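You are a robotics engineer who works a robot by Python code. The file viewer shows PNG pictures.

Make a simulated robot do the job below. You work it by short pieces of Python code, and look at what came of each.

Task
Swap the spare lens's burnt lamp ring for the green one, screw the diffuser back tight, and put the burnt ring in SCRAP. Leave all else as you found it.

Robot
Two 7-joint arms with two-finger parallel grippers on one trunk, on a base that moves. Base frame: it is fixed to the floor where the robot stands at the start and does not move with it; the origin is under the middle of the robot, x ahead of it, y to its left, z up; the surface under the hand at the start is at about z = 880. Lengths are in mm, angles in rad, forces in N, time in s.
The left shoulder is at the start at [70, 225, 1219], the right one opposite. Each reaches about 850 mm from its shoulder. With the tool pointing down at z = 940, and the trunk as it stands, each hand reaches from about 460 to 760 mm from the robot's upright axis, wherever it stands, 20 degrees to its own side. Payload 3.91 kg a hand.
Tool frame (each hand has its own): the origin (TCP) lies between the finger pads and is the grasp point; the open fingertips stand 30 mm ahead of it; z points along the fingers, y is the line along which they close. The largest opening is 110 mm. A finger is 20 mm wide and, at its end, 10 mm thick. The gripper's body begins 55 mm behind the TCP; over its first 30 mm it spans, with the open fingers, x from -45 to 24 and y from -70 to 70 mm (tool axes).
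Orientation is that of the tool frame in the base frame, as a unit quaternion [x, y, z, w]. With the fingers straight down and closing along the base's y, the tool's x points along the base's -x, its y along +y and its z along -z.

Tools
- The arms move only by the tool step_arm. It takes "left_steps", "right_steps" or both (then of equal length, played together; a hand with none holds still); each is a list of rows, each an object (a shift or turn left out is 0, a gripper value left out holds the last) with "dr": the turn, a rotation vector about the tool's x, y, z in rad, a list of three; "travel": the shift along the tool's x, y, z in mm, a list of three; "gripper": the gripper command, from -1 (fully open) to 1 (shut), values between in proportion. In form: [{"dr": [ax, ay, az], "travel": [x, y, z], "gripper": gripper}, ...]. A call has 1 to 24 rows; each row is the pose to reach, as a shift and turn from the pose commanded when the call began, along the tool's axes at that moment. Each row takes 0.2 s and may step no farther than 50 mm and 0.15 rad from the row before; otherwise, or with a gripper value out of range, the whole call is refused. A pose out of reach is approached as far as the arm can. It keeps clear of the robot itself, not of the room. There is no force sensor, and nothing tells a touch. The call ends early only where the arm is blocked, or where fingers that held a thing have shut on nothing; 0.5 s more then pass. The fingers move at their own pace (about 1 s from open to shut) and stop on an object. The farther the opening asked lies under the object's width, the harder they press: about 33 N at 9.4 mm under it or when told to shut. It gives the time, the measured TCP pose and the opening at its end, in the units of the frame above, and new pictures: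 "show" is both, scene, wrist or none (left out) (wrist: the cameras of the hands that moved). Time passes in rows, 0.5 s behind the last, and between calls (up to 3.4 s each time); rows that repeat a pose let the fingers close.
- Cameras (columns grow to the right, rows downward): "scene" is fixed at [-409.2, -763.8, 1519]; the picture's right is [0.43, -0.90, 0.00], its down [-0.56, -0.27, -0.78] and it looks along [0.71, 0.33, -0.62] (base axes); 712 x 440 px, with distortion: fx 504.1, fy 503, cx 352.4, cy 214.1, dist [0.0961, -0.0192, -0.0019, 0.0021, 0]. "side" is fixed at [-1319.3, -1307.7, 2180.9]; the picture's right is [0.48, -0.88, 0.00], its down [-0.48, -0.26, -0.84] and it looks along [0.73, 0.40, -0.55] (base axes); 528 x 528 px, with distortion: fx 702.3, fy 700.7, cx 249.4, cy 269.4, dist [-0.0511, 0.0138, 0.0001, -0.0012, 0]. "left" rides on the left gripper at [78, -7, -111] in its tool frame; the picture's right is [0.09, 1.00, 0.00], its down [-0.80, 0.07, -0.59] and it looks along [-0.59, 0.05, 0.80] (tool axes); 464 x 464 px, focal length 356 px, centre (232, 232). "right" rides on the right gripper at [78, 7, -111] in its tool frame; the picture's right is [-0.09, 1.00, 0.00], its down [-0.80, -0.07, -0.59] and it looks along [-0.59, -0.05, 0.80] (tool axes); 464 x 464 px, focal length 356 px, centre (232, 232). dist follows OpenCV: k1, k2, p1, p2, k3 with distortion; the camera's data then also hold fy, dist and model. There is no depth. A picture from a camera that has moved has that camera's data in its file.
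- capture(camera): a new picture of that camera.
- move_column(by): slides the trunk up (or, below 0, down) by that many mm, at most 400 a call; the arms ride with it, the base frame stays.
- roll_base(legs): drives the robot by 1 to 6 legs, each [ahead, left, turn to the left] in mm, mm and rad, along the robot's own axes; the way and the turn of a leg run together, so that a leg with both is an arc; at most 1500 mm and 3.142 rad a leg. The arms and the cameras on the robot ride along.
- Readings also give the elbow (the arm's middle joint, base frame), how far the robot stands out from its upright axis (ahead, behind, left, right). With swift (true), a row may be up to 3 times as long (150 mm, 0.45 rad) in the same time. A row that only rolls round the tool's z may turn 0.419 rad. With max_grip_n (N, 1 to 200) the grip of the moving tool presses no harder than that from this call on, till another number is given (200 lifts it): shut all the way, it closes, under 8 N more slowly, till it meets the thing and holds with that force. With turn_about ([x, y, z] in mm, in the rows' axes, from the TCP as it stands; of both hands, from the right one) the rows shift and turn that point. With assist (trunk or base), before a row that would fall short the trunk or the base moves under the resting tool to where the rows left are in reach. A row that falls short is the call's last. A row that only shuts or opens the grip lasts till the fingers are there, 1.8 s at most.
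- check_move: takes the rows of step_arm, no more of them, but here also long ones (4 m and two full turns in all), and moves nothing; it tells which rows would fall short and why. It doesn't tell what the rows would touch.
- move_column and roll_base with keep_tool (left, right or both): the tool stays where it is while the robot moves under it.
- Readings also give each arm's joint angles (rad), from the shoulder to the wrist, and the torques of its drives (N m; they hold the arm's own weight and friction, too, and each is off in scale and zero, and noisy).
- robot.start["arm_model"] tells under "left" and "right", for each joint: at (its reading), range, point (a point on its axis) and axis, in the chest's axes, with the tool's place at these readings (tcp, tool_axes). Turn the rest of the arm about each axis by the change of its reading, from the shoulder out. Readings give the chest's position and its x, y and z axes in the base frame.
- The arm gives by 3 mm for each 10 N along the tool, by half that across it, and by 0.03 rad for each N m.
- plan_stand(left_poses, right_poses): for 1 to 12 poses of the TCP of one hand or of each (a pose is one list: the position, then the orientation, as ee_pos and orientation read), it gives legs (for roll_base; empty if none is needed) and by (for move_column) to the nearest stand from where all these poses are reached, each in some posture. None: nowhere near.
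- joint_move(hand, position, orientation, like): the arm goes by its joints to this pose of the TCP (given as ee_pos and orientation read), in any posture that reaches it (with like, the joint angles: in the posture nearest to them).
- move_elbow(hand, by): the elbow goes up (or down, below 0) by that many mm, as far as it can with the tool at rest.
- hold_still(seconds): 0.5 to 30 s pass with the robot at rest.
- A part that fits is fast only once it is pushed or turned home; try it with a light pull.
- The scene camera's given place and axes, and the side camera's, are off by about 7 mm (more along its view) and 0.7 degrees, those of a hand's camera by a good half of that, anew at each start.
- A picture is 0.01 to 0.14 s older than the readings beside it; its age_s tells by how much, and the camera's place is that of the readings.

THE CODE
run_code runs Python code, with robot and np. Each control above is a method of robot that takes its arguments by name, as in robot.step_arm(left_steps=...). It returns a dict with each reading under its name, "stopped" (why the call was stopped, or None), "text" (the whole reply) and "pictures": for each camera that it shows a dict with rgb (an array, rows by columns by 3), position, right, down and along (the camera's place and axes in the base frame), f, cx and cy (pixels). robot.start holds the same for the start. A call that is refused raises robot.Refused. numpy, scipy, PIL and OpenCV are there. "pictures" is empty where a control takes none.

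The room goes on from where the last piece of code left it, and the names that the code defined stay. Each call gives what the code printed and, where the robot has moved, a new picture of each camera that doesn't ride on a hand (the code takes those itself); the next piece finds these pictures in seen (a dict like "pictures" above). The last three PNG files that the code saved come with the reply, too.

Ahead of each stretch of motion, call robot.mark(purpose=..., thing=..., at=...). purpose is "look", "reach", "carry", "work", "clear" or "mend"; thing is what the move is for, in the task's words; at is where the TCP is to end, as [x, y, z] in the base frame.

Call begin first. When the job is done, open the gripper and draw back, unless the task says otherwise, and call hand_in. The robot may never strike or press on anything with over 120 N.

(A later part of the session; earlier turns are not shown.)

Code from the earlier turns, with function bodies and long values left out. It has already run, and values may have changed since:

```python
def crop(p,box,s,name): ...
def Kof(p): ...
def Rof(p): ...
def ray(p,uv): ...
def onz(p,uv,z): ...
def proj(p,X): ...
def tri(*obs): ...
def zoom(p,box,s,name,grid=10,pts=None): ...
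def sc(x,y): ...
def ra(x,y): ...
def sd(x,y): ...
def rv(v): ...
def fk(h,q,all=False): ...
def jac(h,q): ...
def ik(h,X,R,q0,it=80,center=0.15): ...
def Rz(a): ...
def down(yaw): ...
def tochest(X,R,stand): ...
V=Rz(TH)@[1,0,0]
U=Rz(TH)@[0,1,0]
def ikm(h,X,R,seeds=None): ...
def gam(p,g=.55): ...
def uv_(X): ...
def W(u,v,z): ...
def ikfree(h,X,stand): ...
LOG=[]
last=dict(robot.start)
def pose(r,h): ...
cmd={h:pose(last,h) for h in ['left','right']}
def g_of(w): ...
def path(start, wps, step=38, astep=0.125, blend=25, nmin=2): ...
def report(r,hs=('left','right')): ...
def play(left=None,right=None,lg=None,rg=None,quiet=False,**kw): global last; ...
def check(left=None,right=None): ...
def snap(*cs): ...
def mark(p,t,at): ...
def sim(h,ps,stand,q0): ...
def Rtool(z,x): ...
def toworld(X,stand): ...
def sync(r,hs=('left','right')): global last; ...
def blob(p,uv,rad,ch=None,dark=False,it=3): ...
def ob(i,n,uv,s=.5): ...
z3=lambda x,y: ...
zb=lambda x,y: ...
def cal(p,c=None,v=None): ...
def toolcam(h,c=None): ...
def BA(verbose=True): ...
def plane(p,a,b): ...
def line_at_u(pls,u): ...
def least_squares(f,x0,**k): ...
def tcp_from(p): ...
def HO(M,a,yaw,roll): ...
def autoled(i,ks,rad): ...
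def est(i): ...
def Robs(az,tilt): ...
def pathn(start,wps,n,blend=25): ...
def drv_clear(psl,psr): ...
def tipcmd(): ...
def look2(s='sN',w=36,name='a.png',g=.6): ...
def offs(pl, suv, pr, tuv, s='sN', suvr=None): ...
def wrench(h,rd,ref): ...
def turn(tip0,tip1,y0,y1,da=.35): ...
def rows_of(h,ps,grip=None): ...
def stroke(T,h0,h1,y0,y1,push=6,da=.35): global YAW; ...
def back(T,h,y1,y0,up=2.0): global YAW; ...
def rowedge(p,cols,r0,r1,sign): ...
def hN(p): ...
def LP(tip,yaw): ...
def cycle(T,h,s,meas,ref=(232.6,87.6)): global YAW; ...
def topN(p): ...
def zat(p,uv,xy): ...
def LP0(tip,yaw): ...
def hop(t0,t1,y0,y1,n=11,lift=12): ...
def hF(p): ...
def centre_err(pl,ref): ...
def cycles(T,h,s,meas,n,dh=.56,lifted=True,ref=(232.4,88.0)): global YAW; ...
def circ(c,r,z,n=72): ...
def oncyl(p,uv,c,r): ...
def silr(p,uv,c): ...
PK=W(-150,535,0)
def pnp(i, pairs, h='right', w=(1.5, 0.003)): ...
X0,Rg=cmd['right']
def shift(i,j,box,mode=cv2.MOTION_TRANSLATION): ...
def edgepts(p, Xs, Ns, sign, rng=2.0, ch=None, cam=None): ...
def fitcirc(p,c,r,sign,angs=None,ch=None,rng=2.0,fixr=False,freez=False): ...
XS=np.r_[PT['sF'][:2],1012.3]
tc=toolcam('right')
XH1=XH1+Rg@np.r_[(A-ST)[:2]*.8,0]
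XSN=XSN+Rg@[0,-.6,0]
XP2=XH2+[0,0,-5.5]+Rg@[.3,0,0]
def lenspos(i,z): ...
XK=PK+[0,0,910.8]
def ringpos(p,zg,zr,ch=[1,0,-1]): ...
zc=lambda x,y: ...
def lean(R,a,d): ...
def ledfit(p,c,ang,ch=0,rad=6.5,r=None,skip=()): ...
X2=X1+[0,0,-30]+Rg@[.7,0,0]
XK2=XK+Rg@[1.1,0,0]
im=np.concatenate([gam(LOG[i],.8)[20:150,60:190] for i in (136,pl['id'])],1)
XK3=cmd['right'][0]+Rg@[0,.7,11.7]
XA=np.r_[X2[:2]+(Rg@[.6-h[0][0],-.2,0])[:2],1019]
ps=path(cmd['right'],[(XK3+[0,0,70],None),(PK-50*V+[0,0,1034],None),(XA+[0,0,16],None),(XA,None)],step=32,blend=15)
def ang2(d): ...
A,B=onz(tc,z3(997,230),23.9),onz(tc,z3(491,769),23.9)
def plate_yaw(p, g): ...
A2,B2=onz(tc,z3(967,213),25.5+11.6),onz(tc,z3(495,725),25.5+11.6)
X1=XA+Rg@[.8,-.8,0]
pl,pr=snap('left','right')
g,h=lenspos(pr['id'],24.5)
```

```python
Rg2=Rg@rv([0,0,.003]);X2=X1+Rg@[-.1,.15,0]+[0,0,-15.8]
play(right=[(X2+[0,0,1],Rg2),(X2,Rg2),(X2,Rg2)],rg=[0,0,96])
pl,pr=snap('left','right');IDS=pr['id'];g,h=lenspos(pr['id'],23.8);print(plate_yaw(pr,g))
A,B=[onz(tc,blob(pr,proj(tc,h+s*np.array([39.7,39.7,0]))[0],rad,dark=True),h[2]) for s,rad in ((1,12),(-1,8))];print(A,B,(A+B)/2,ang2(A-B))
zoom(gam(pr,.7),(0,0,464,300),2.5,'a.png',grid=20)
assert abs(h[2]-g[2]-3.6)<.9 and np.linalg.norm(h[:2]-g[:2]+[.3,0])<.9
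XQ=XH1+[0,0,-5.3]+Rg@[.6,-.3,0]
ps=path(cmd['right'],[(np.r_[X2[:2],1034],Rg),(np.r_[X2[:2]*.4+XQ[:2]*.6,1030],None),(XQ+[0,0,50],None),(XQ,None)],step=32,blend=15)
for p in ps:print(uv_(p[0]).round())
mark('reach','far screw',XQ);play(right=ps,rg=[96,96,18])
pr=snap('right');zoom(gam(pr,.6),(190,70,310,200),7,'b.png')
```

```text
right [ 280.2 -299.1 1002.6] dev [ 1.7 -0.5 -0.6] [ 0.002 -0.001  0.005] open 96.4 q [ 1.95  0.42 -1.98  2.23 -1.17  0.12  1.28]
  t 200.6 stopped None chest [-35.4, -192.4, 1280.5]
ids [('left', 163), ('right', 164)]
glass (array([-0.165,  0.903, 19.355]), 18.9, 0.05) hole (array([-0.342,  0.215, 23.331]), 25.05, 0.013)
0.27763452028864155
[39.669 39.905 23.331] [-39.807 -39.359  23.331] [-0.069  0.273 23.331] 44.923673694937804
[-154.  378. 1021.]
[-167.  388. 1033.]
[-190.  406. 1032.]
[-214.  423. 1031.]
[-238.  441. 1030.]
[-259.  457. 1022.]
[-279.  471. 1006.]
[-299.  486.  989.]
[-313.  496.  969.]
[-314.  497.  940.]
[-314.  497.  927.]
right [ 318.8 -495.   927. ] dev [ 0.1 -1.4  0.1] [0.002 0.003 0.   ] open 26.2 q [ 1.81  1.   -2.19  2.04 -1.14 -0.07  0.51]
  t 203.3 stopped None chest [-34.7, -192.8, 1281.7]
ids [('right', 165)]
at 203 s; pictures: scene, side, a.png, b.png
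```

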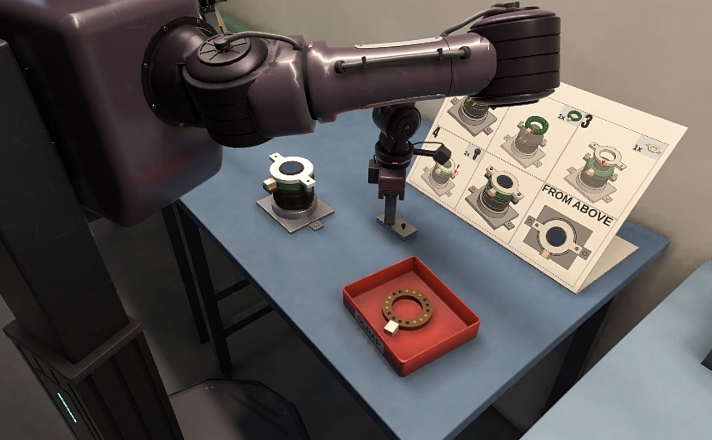

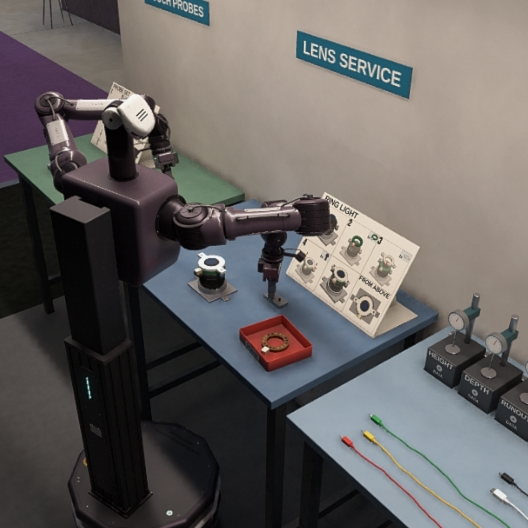

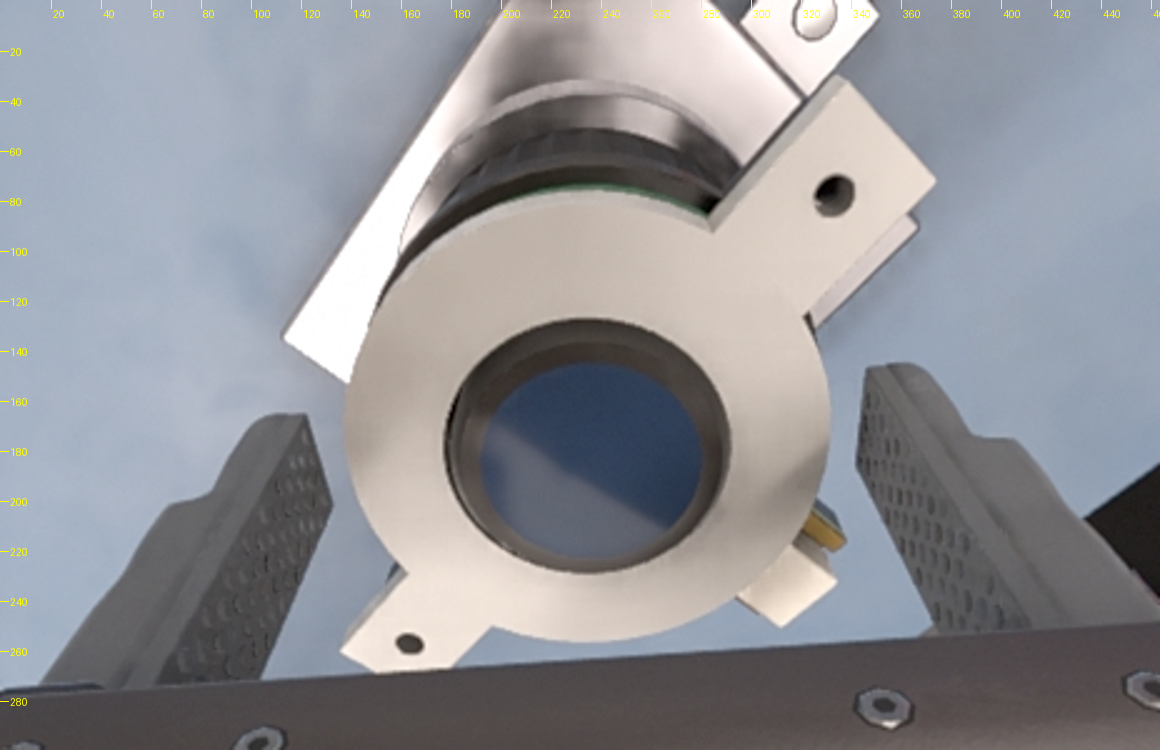

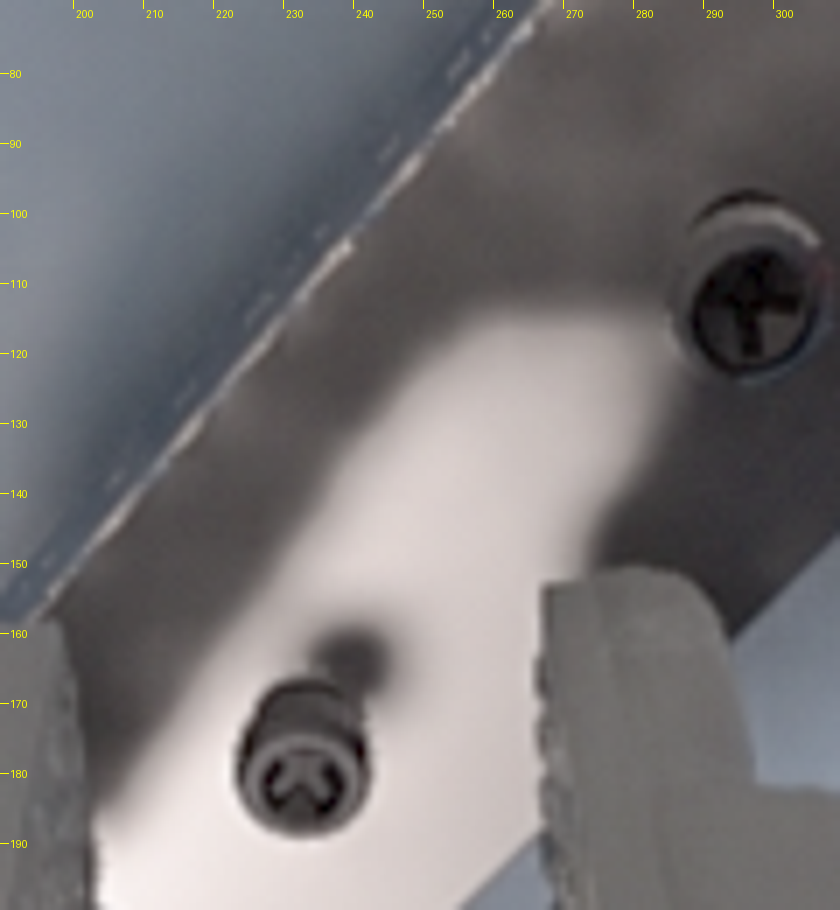

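```python
import inspect
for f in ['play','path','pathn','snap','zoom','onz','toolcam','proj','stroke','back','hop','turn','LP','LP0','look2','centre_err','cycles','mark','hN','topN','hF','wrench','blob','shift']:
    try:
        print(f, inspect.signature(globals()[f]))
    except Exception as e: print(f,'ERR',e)
print(cmd)
print(XS, XSN, XP2, XQ)
p=snap('left','right','scene')
print(type(p), len(LOG))
```

```text
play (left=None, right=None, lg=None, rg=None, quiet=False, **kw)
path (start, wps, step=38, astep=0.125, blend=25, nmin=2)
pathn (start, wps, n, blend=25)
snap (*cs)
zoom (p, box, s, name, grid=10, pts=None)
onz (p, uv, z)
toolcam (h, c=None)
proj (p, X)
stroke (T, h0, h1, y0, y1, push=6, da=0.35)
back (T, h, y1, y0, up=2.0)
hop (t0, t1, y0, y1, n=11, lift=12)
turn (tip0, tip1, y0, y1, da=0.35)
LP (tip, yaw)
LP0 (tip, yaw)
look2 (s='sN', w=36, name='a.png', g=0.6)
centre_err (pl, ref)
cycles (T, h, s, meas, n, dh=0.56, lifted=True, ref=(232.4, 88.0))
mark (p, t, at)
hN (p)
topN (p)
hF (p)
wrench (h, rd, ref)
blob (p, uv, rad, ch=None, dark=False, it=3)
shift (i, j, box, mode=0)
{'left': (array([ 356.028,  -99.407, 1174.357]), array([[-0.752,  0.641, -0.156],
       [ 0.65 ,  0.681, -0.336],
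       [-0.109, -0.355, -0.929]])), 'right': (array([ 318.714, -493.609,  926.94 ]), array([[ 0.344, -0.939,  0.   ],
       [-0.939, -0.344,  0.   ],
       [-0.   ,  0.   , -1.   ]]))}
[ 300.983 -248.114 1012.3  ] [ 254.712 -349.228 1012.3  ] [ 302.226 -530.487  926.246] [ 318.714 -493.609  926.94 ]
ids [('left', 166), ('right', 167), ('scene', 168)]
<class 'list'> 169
at 203 s; pictures: none, as the robot has not moved
```

```python
from PIL import Image
Image.fromarray(gam(LOG[167],.7)['rgb'] if isinstance(gam(LOG[167],.7),dict) else gam(LOG[167],.7)).resize((928,928),Image.BICUBIC).save('a.png')
Image.fromarray(LOG[168]['rgb']).resize((1424,880),Image.BICUBIC).save('b.png')
Image.fromarray(LOG[166]['rgb']).resize((928,928),Image.BICUBIC).save('c.png')
print(LOG[167].keys())
print(last['text'][:1500])
```

```text
dict_keys(['position', 'right', 'down', 'along', 'f', 'cx', 'cy', 'age_s', 'rgb', 'cam', 'read', 'cmd', 'id'])
clock: 203.3
left_ee_pos: [359.3, -100.8, 1174.5]
left_orientation: [0.351, 0.918, -0.187, -0.013]
left_opening: 29.2
left_joint angles: [2.346, 0.965, -1.972, 2.136, -1.21, 0.731, 2.26]
left_joint torques: [13.29, -3.96, 10.03, -3.38, 0.66, 0.46, -0.04]
left_elbow: [226.3, 237.7, 1408.7]
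right_ee_pos: [318.8, -495.0, 927.0]
right_orientation: [0.82, -0.573, -0.002, 0.0]
right_opening: 26.2
right_joint angles: [1.808, 0.997, -2.189, 2.044, -1.138, -0.068, 0.511]
right_joint torques: [11.11, -2.59, 6.02, -1.1, -0.01, 0.18, 0.11]
right_elbow: [140.9, -688.1, 1312.5]
right joints allow a turn about the tool's z of: [2.443, -3.491]
trunk travel left (down, up): [-775.0, 165.0]
robot x, y, heading: [-39.1, -189.5, -0.125]
stands out: [456.0, 265.0, 533.0, 546.0]
chest position: [-34.7, -192.8, 1281.7]
chest axes: [[0.9916, -0.1291, -0.0035], [0.1291, 0.9916, 0.0001], [0.0035, -0.0006, 1.0]]
at 203 s; pictures: a.png, b.png, c.png
```

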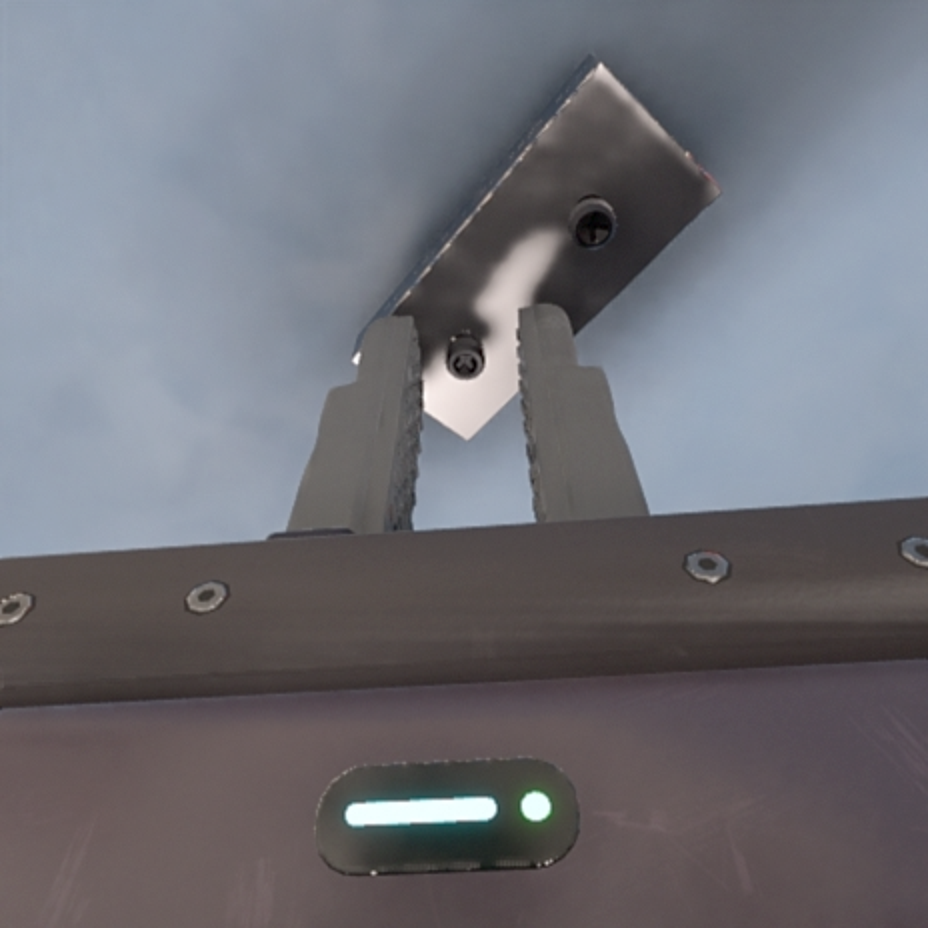

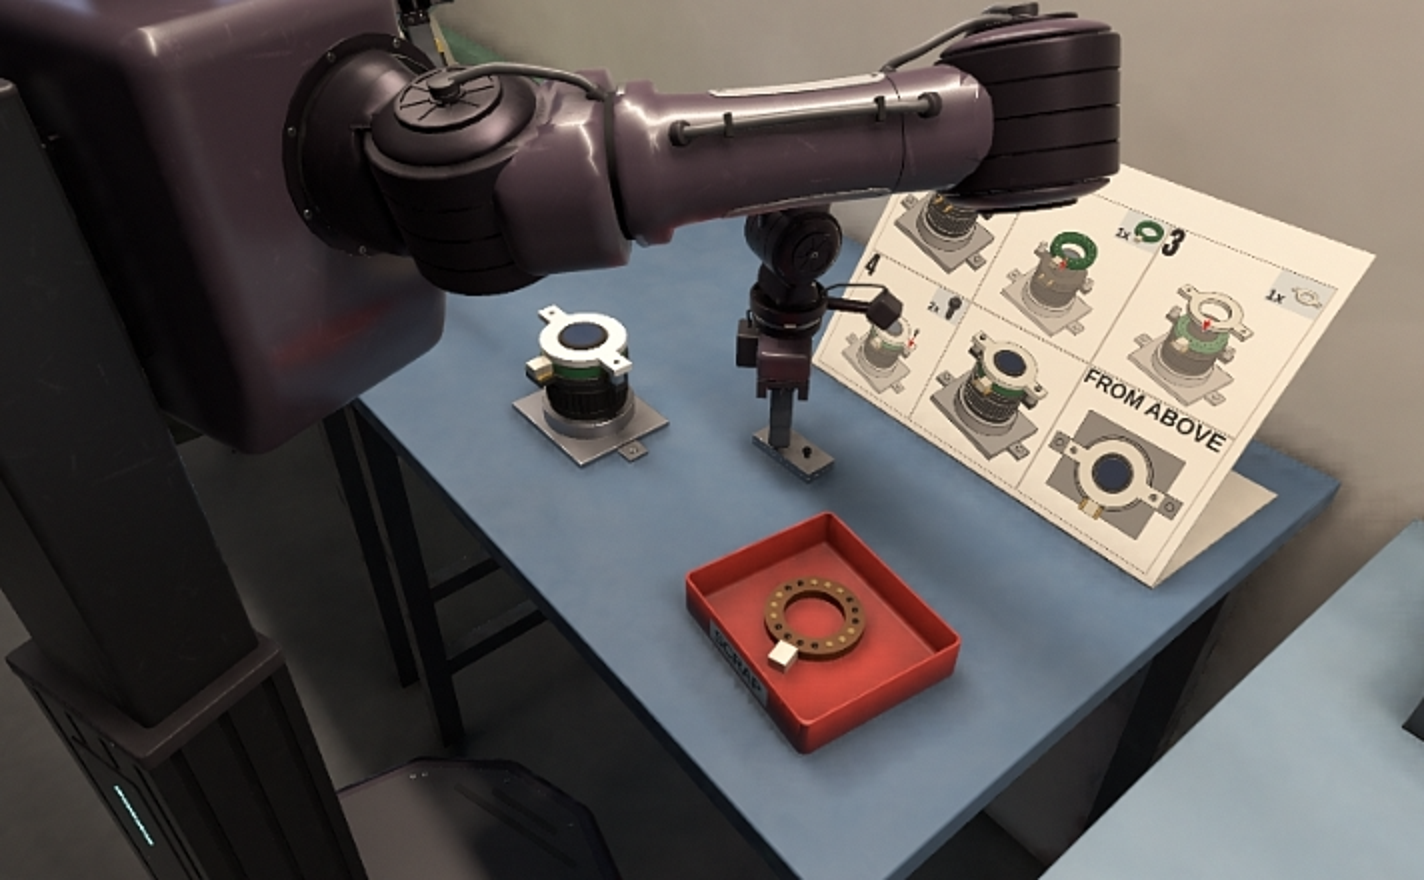

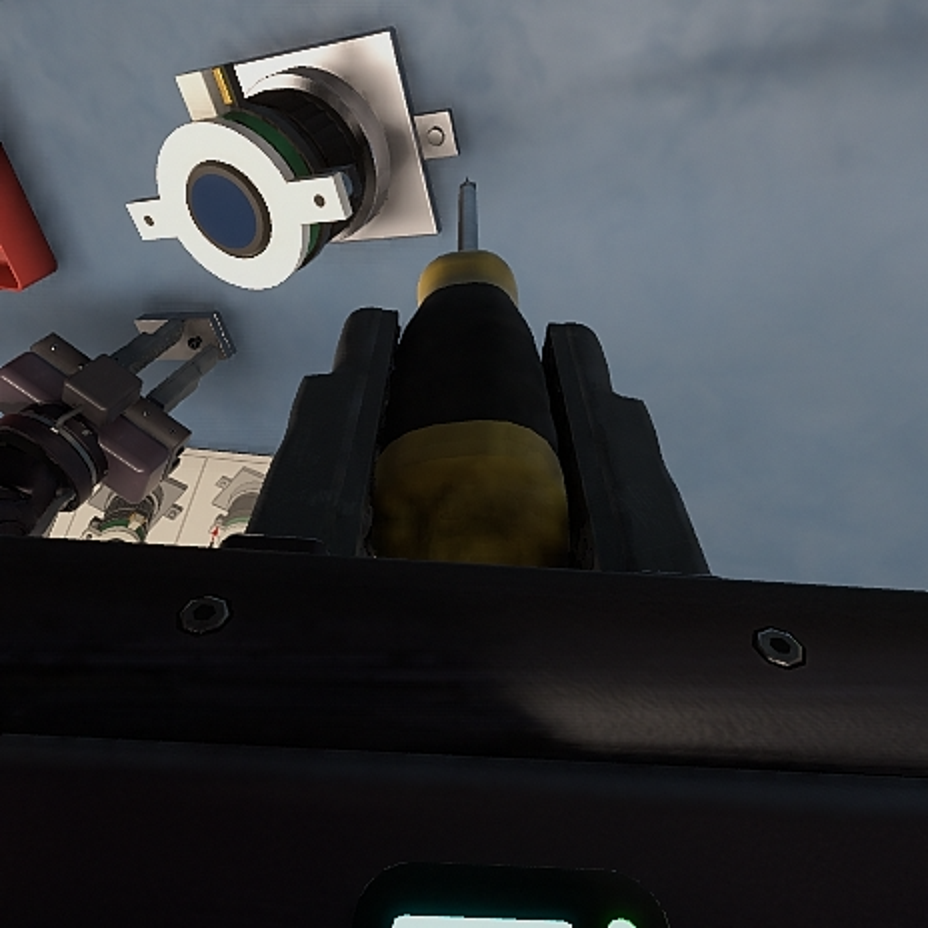

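```python
mark('reach','far diffuser screw',XQ)
r=play(right=[(XQ,Rg)],rg=0,max_grip_n=11)
p=snap('right')
zoom(LOG[-1],(192,140,272,220),10,'a.png')
zoom(LOG[168],(405,115,505,215),9,'b.png',grid=50)
```

```text
right [ 318.4 -494.6  926.9] dev [-0.3 -1.  -0. ] [0.003 0.    0.   ] open 8.3 q [ 1.81  1.   -2.19  2.05 -1.14 -0.07  0.52]
  t 204.7 stopped None chest [-34.9, -192.8, 1281.8]
ids [('right', 169)]
at 205 s; pictures: scene, side, a.png, b.png
```

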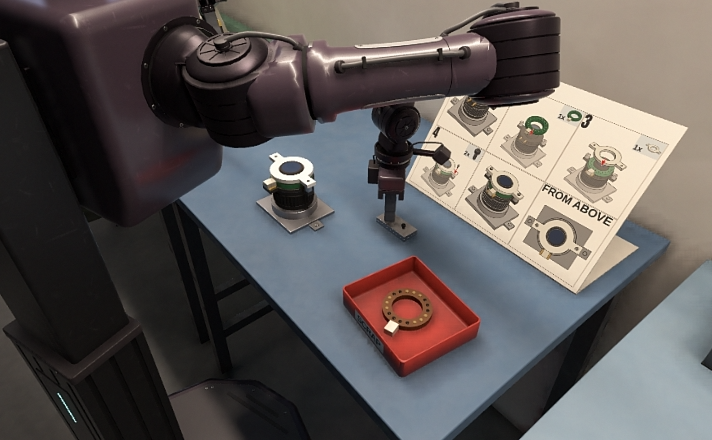

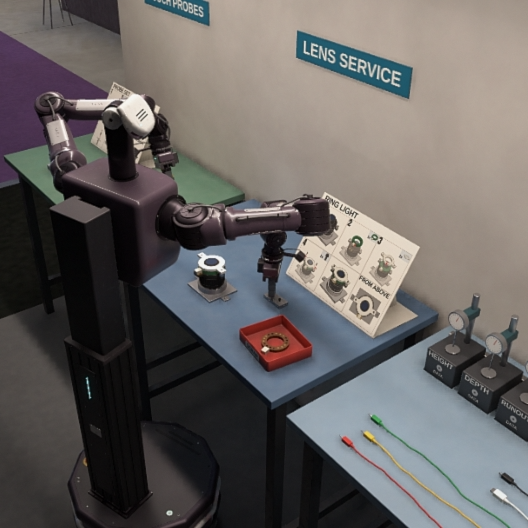

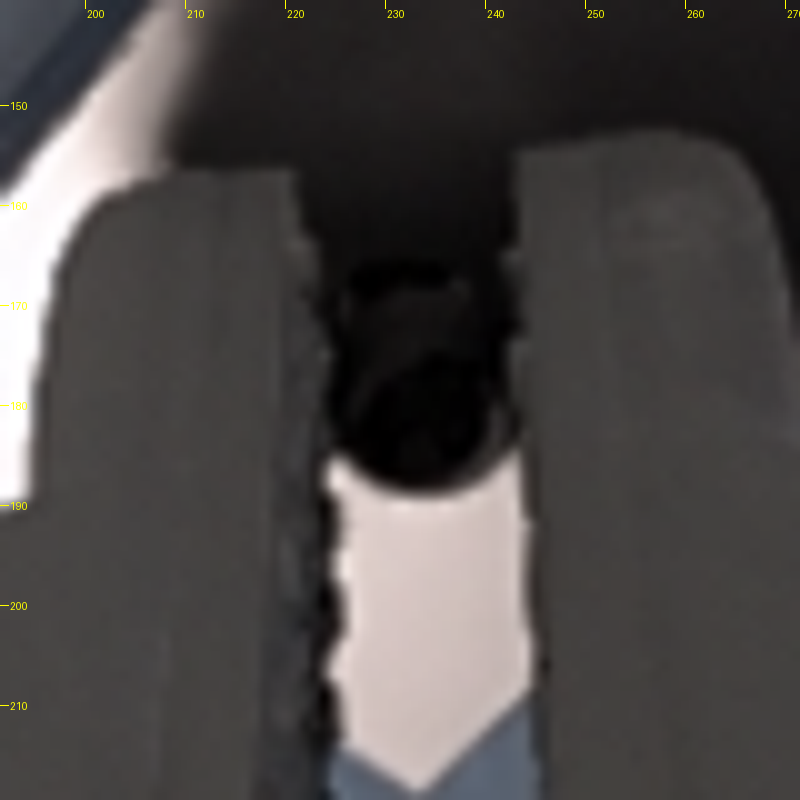

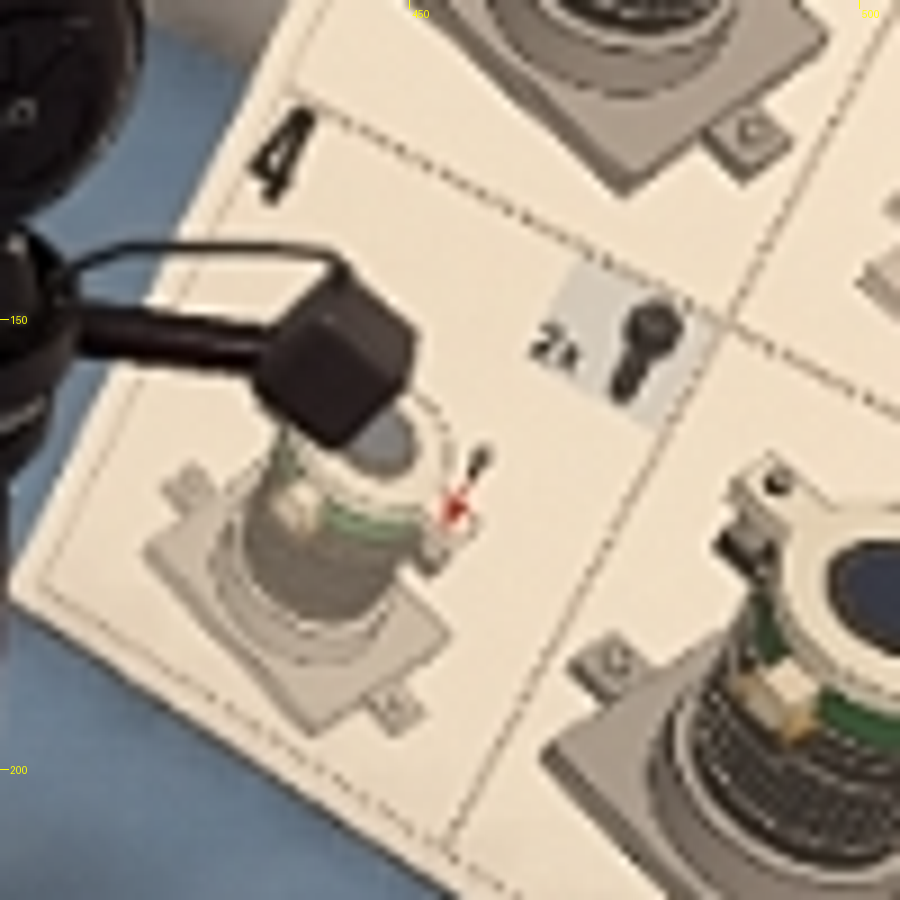

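```python
XH=np.array([XS[0],XS[1],1025.5])
wps=[(XQ+[0,0,28],Rg),(np.array([314.,-430,1030]),Rg),(np.array([302.5,-270,1042]),Rg),(XH,Rg)]
ps=path(cmd['right'],wps,blend=12)
# a gentle start out of the bore
ps=[(XQ+[0,0,6],Rg),(XQ+[0,0,16],Rg)]+[q for q in ps if q[0][2]>XQ[2]+22]
for q in ps: print(np.round(q[0],1))
print(check(right=ps))
```

```text
[ 318.7 -493.6  932.9]
[ 318.7 -493.6  942.9]
[ 317.4 -475.7  976. ]
[ 315.7 -453.3 1002.5]
[ 314.  -429.9 1027.1]
[ 311.6 -396.7 1032.5]
[ 309.1 -362.1 1035.1]
[ 306.6 -327.5 1037.7]
[ 304.1 -292.9 1040.3]
[ 301.8 -260.6 1034.9]
[ 301.  -248.1 1025.5]
every row is in reach
{'stopped': None, 'text': 'every row is in reach', 'every row is in reach': '', 'pictures': {}}
at 205 s; pictures: scene, side
```

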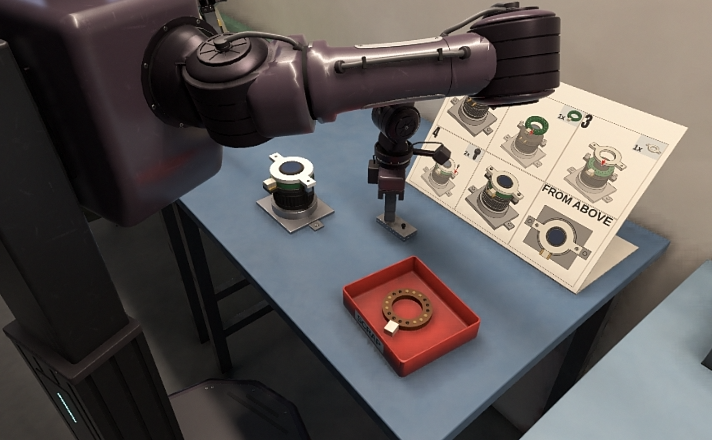

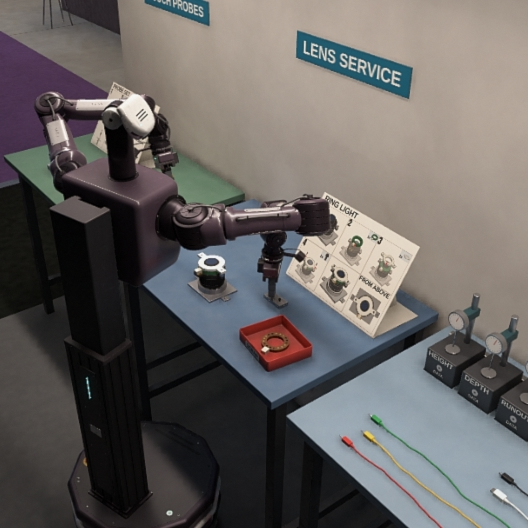

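```python
ps=ps[:2]+[(XQ+[0,1,31],Rg)]+[(np.array([317.6,-478,982.]),Rg)]+ps[3:]
print(W(-5,365,1015), uv_(XH))
try:
    print(drv_clear([cmd['left']]*len(ps),ps))
except Exception as e: print('err',e)
# was the left hand at this pose when the far screw was taken out?
for q in LOG:
    if q['cam']=='right' and np.linalg.norm(q['cmd']['right'][0][:2]-XS[:2])<4:
        print(q['id'],np.round(q['cmd']['right'][0],1),np.round(q['cmd']['left'][0],1),q['read']['right_opening'], q['read']['right_ee_pos'])
```

```text
[ 328.966 -158.213 1015.   ] [ -98.326  377.469 1025.5  ]
[array([-373., -186., -297.]), array([-344., -157., -195.]), array([-313., -126.,  -84.])]
[array([-373., -186., -287.]), array([-344., -157., -185.]), array([-313., -126.,  -74.])]
[array([-372., -186., -272.]), array([-343., -157., -170.]), array([-312., -126.,  -59.])]
[array([-358., -182., -248.]), array([-329., -153., -146.]), array([-298., -122.,  -34.])]
[array([-334., -175., -228.]), array([-305., -146., -125.]), array([-274., -115.,  -14.])]
[array([-312., -169., -203.]), array([-283., -140., -101.]), array([-251., -108.,   11.])]
[array([-280., -160., -198.]), array([-251., -131.,  -95.]), array([-219.,  -99.,   16.])]
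[array([-246., -150., -195.]), array([-217., -121.,  -93.]), array([-186.,  -90.,   19.])]
[array([-213., -141., -192.]), array([-184., -112.,  -90.]), array([-153.,  -80.,   21.])]
[array([-180., -131., -190.]), array([-151., -102.,  -88.]), array([-119.,  -71.,   24.])]
[array([-148., -122., -195.]), array([-120.,  -93.,  -93.]), array([-88., -62.,  18.])]
[array([-136., -119., -205.]), array([-108.,  -90., -102.]), array([-76., -58.,   9.])]
None
105 [ 301.  -248.1 1012.3] [ 356.   -99.4 1174.4] 19.8 [301.4, -248.1, 1012.8]
106 [ 301.  -248.1 1012.3] [ 356.   -99.4 1174.4] 7.9 [300.6, -247.3, 1013.0]
108 [ 301.  -248.1 1015.3] [ 356.   -99.4 1174.4] 7.9 [301.2, -248.3, 1015.4]
110 [ 301.  -248.1 1037.3] [ 356.   -99.4 1174.4] 7.9 [301.5, -248.0, 1037.2]
at 205 s; pictures: none, as the robot has not moved
```

```python
mark('carry','far diffuser screw',XS)
r=play(right=ps)
snap('right','left')
zoom(gam(LOG[-2],.8),(192,125,272,205),10,'a.png')
zoom(LOG[-1],(110,50,230,170),8,'b.png')
zoom(gam(LOG[110],.8),(192,125,272,205),10,'c.png')
```

```text
right [ 303.1 -246.7 1025.1] dev [ 2.1  1.4 -0.4] [-0.     0.003 -0.003] open 8.3 q [ 1.98  0.25 -1.91  2.08 -1.18  0.23  1.33]
  t 207.5 stopped None chest [-34.3, -190.9, 1280.8]
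ids [('right', 170), ('left', 171)]
at 207 s; pictures: scene, side, a.png, b.png, c.png
```

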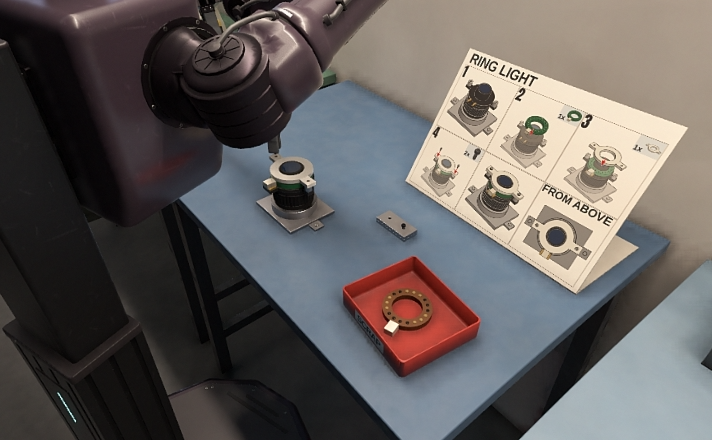

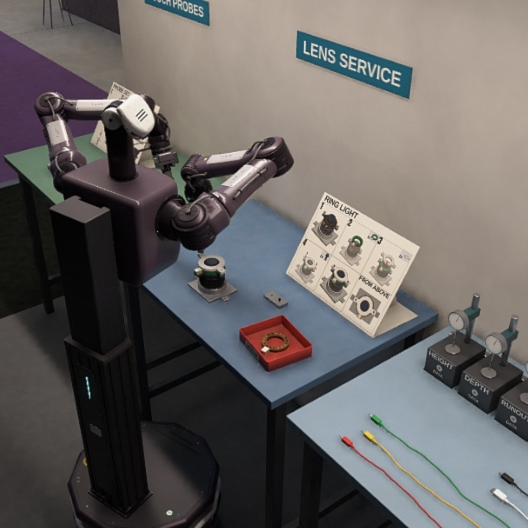

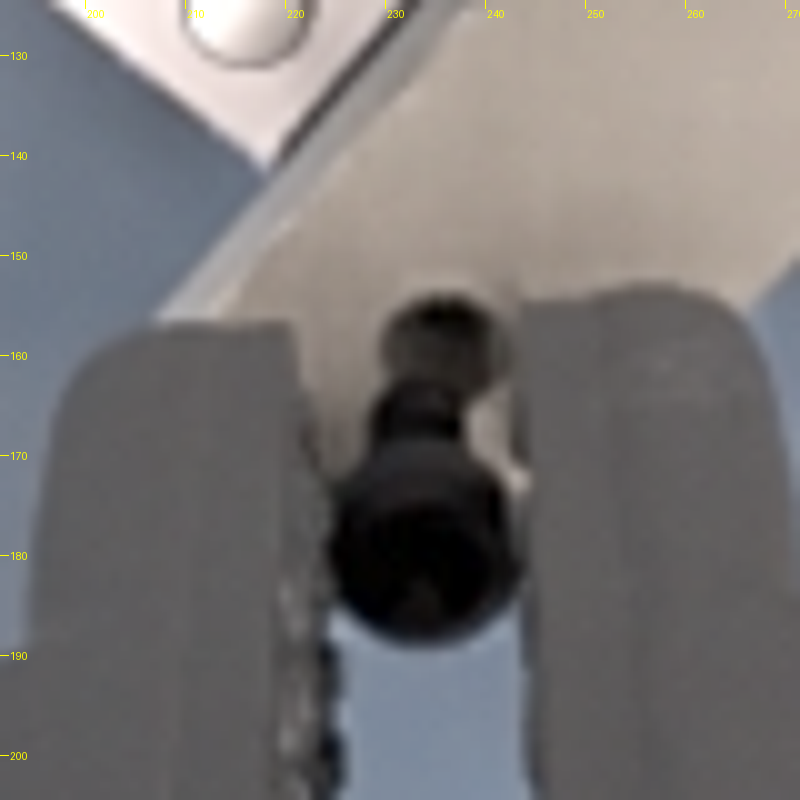

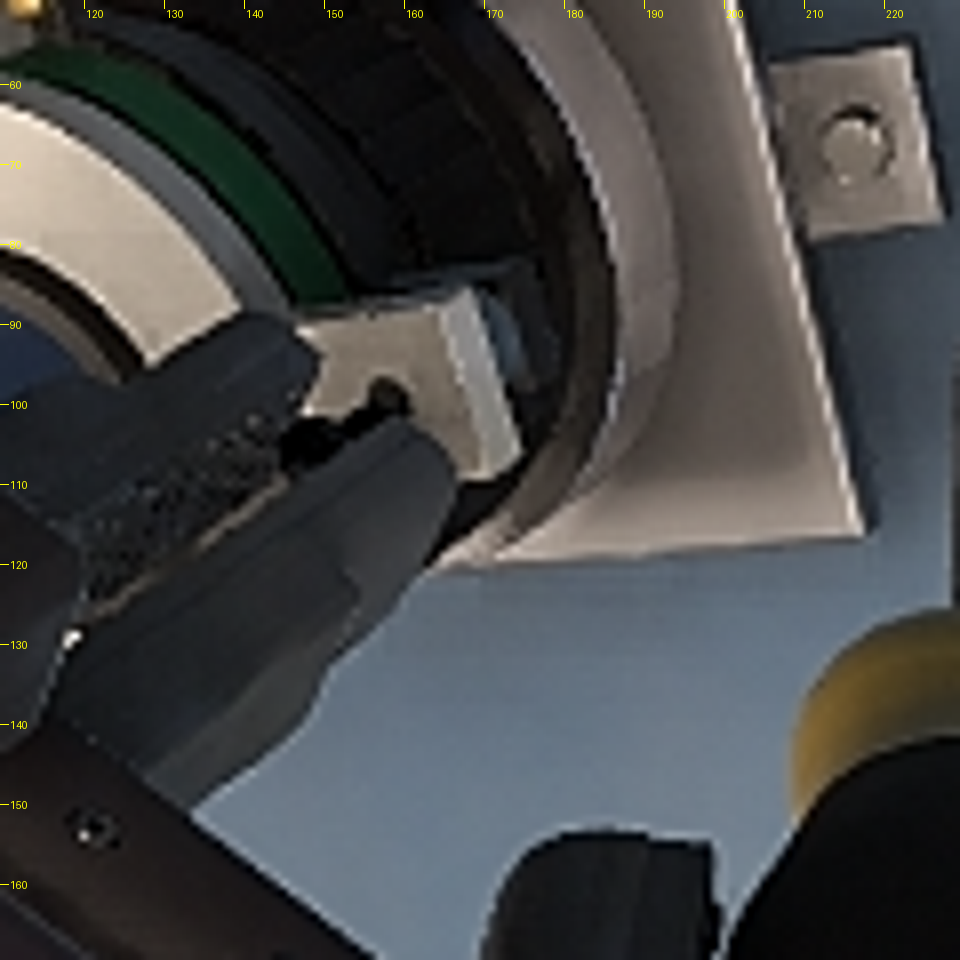

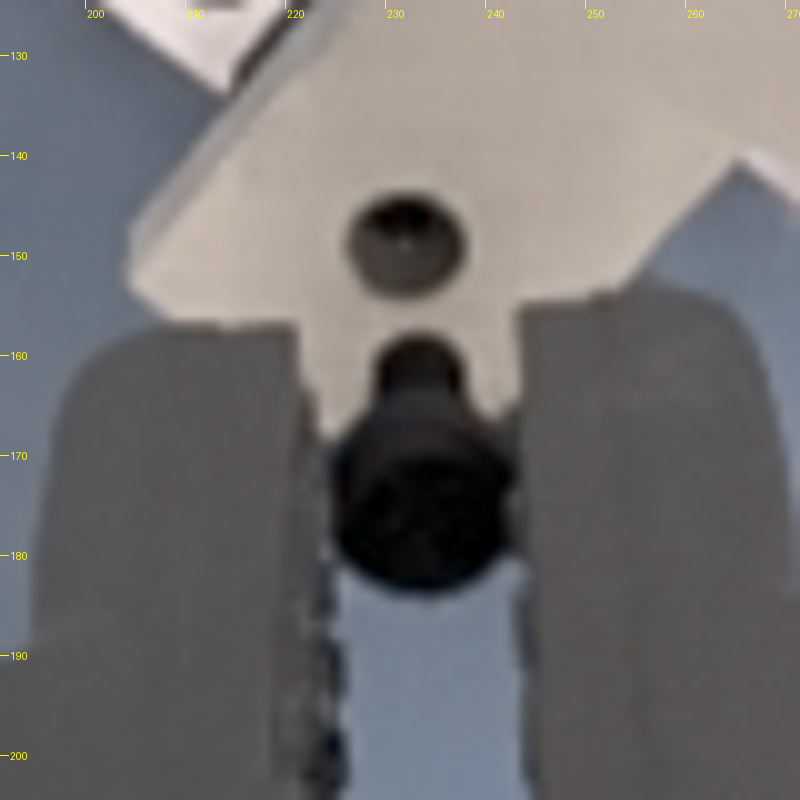

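```python
tc=toolcam('right')
print('then hole',onz(tc,(232.1,149.0),57.3),'tip',onz(tc,(233.4,161.6),40.5),'head',onz(tc,(233.9,176.2),25.5))
print('now hole',onz(tc,(235.7,159.5),45.5),'tip',onz(tc,(233.2,166.3),40.5),'head',onz(tc,(233.6,181.1),25.5))
zoom(gam(LOG[170],.5),(218,148,252,192),24,'a.png',grid=5)
```

```text
then hole [ 0.77  -0.727 57.3  ] tip [ 1.621 -0.014 40.5  ] head [ 1.717  0.189 25.5  ]
now hole [ 0.279  1.004 45.5  ] tip [-0.797 -0.317 40.5  ] head [-0.684 -0.148 25.5  ]
at 207 s; pictures: a.png
```

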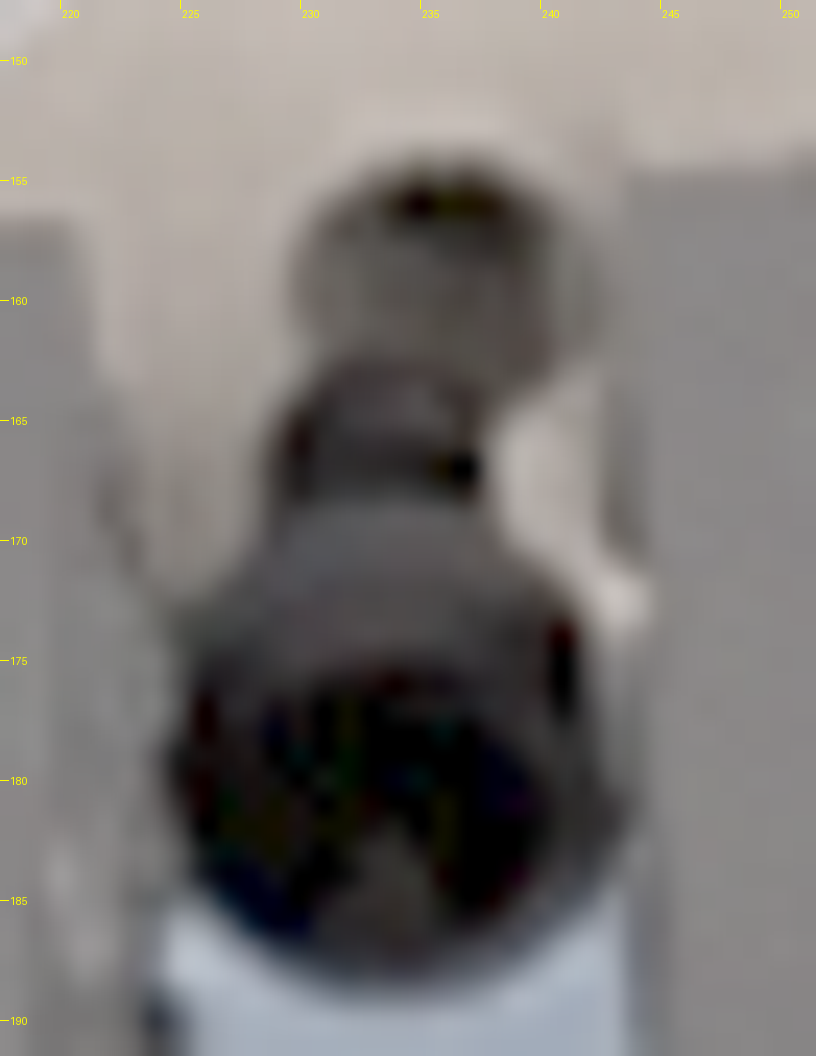

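```python
pl=cal(171) if callable(cal) else LOG[171]
H=onz(pl,(157.9,99.3),980)
print(H)
pts=[]
for d in [(0,0),(-1.1,-1.3)]:
    b=H+Rg@np.array([d[0],d[1],0])
    for z in (5,20):
        q=proj(pl,b+[0,0,z]); print(d,z,q); pts.append(q)
zoom(gam(LOG[171],.45),(138,88,168,114),30,'a.png',grid=5,pts=pts)
```

```text
[ 301.548 -247.673  980.   ]
(0, 0) 5 [[155.175 101.182]]
(0, 0) 20 [[146.633 107.013]]
(-1.1, -1.3) 5 [[156.709 101.17 ]]
(-1.1, -1.3) 20 [[148.2   107.012]]
Traceback (most recent call last):
  File "code99", line 10, in <module>
    zoom(gam(LOG[171],.45),(138,88,168,114),30,'a.png',grid=5,pts=pts)
    ~~~~^^^^^^^^^^^^^^^^^^^^^^^^^^^^^^^^^^^^^^^^^^^^^^^^^^^^^^^^^^^^^^
  File "code2", line 33, in zoom
    for u,v in pts:
        ^^^
ValueError: not enough values to unpack (expected 2, got 1)
at 207 s; pictures: none, as the robot has not moved
```

```python
zoom(gam(LOG[171],.45),(138,88,168,114),30,'a.png',grid=5,pts=[q[0] for q in pts])
```

```text
at 207 s; pictures: a.png
```

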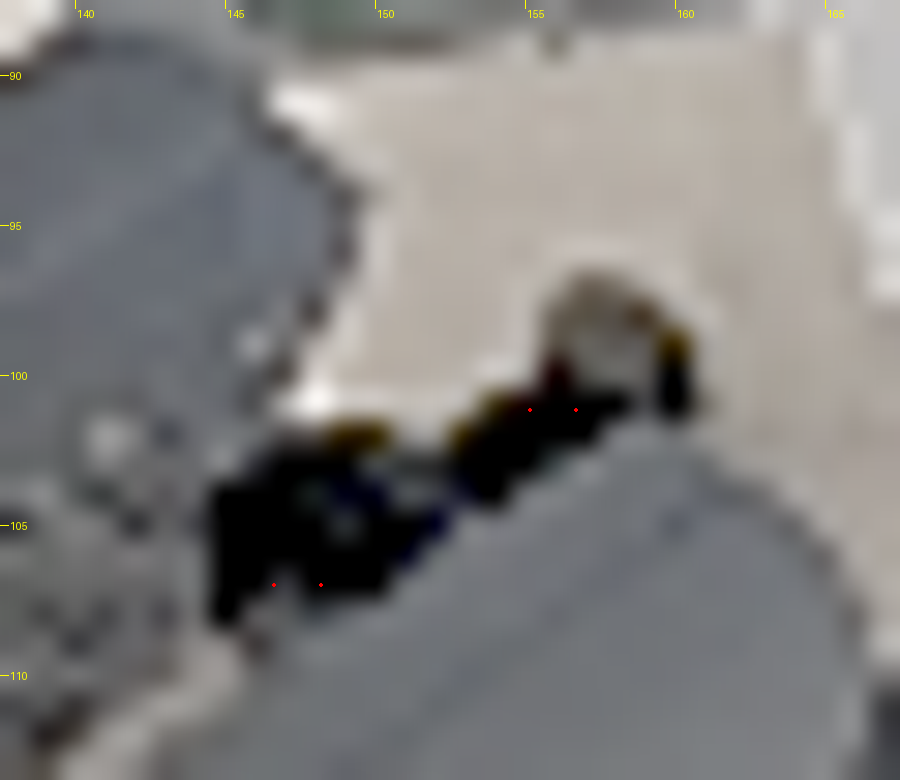

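```python
XH2=XH+Rg@np.array([1.3,1.6,3.5])
r=play(right=[(XH2,Rg)])
snap('right','left')
zoom(gam(LOG[-2],.5),(218,148,252,192),24,'a.png',grid=5)
zoom(gam(LOG[-1],.45),(138,88,168,114),30,'b.png',grid=5)
```

```text
right [ 302.6 -249.3 1021.2] dev [ 2.7  0.6 -0.8] [-0.002  0.004  0.002] open 8.3 q [ 1.97  0.26 -1.92  2.09 -1.17  0.22  1.32]
  t 208.1 stopped None chest [-34.5, -190.9, 1280.8]
ids [('right', 172), ('left', 173)]
at 208 s; pictures: scene, side, a.png, b.png
```

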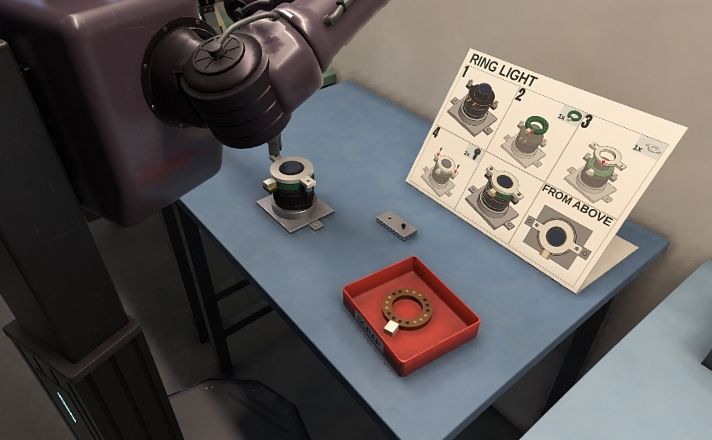

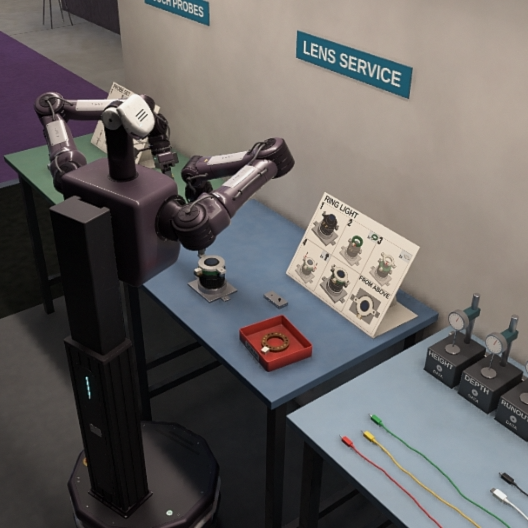

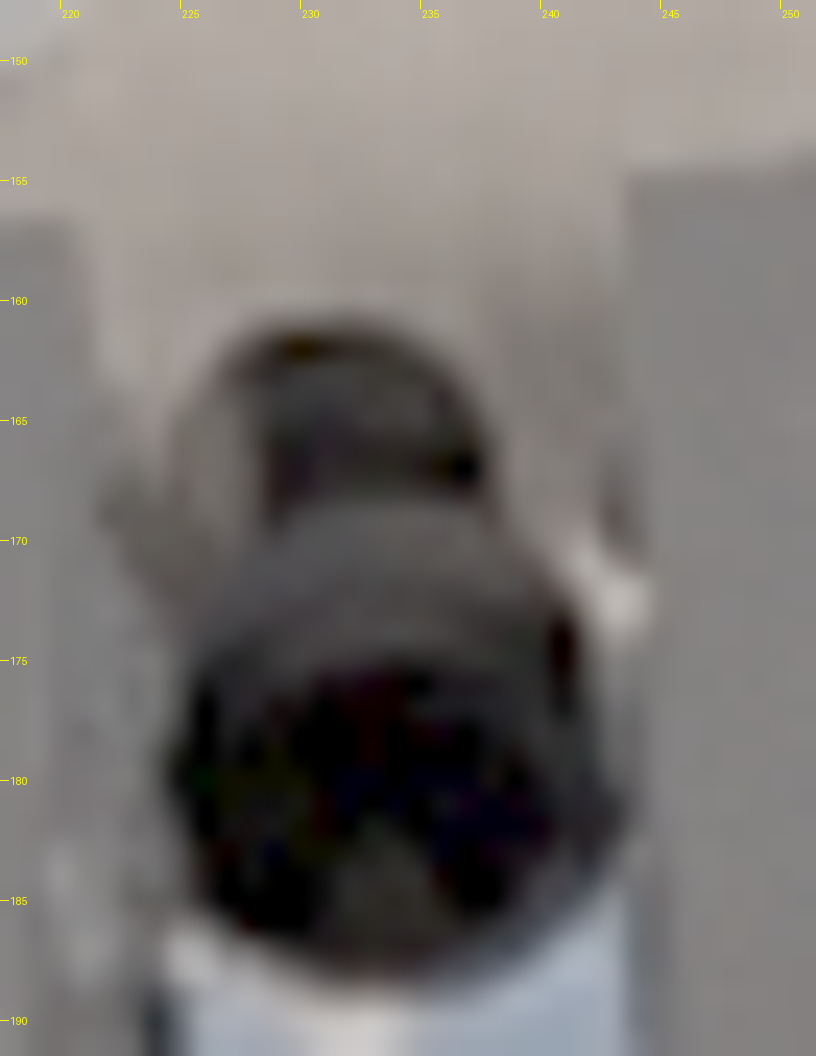

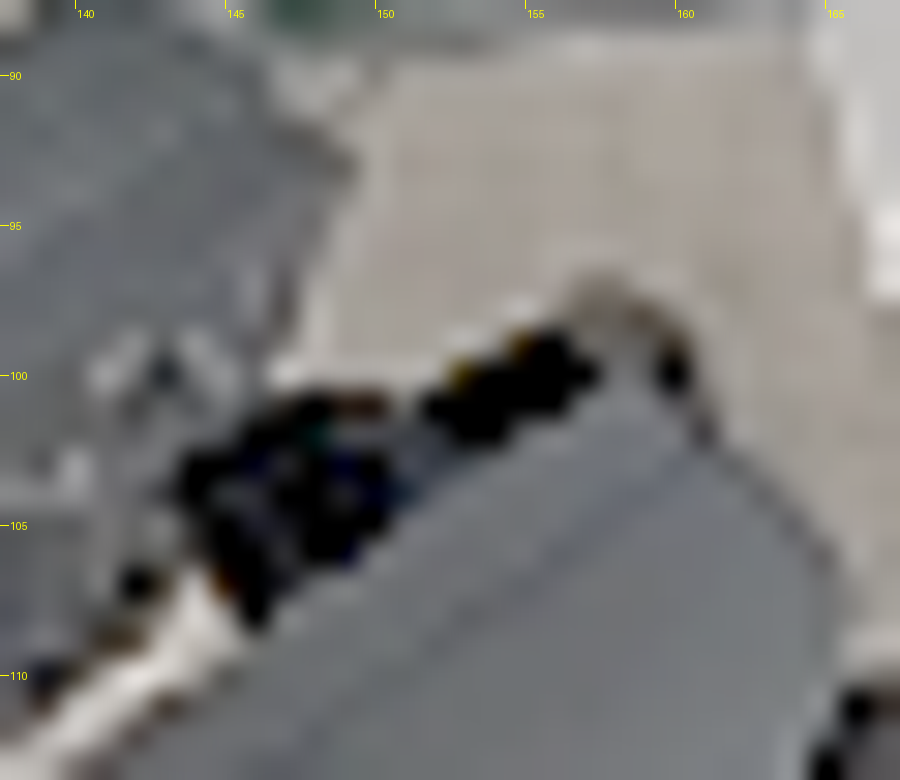

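```python
def jac(cam,P,axes):
    return np.array([(proj(cam,P+a)-proj(cam,P))[0] for a in axes]).T
Jl=jac(pl,H,[Rg[:,0],Rg[:,1],np.array([0,0,1.])])
Jr=jac(tc,np.array([0,0,42.]),[np.array([1.,0,0]),np.array([0,1.,0]),np.array([0,0,-1.])])
print(Jl,Jr)
A=np.vstack([Jl,Jr])
for nm,b in [('prev',[156.3-157.9,102.0-99.3,233.2-235.7,166.3-159.5]),('now',[155.8-157.9,100.0-99.3,233.2-231.3,0])]:
    s=np.linalg.lstsq(A,np.array(b),rcond=None); print(nm,s[0],A@s[0]-b)
print(shift(171,173,(100,110,160,160)), shift(171,173,(190,40,230,110)))
```

```text
[[-0.365 -0.86  -0.541]
 [ 0.817 -0.682  0.369]] [[-0.178  2.078  0.005]
 [-1.916 -0.167  0.919]]
prev [-0.635 -1.332  5.803] [-0.164 -0.167 -0.125 -0.029]
now [0.802 0.969 1.843] [-0.024 -0.024 -0.018 -0.004]
[-0.31 -1.75] [0.04 0.01]
at 208 s; pictures: none, as the robot has not moved
```

```python
XH3=XH2+Rg@np.array([-.85,-.45,0])
r=play(right=[(XH3+[0,0,-.5],Rg),(XH3+[0,0,-3],Rg),(XH3+[0,0,-6],Rg),(XH3+[0,0,-9.3],Rg)])
snap('right','left')
zoom(gam(LOG[-2],.5),(208,138,262,202),15,'a.png',grid=5)
zoom(gam(LOG[-1],.45),(138,88,168,114),30,'b.png',grid=5)
print(shift(173,len(LOG)-1,(100,110,160,160)), shift(173,len(LOG)-1,(190,40,230,110)),shift(173,len(LOG)-1,(60,50,130,90)))
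```

```text
right [ 302.4 -248.6 1014.6] dev [2.3 0.3 1.9] [-0.002  0.004  0.002] open 8.3 q [ 1.96  0.25 -1.93  2.08 -1.16  0.2   1.32]
  t 209.4 stopped None chest [-34.4, -190.6, 1280.8]
ids [('right', 174), ('left', 175)]
[ 6.04 -4.88] [-0.09  0.55] [-0.93 -0.22]
at 209 s; pictures: scene, side, a.png, b.png
```

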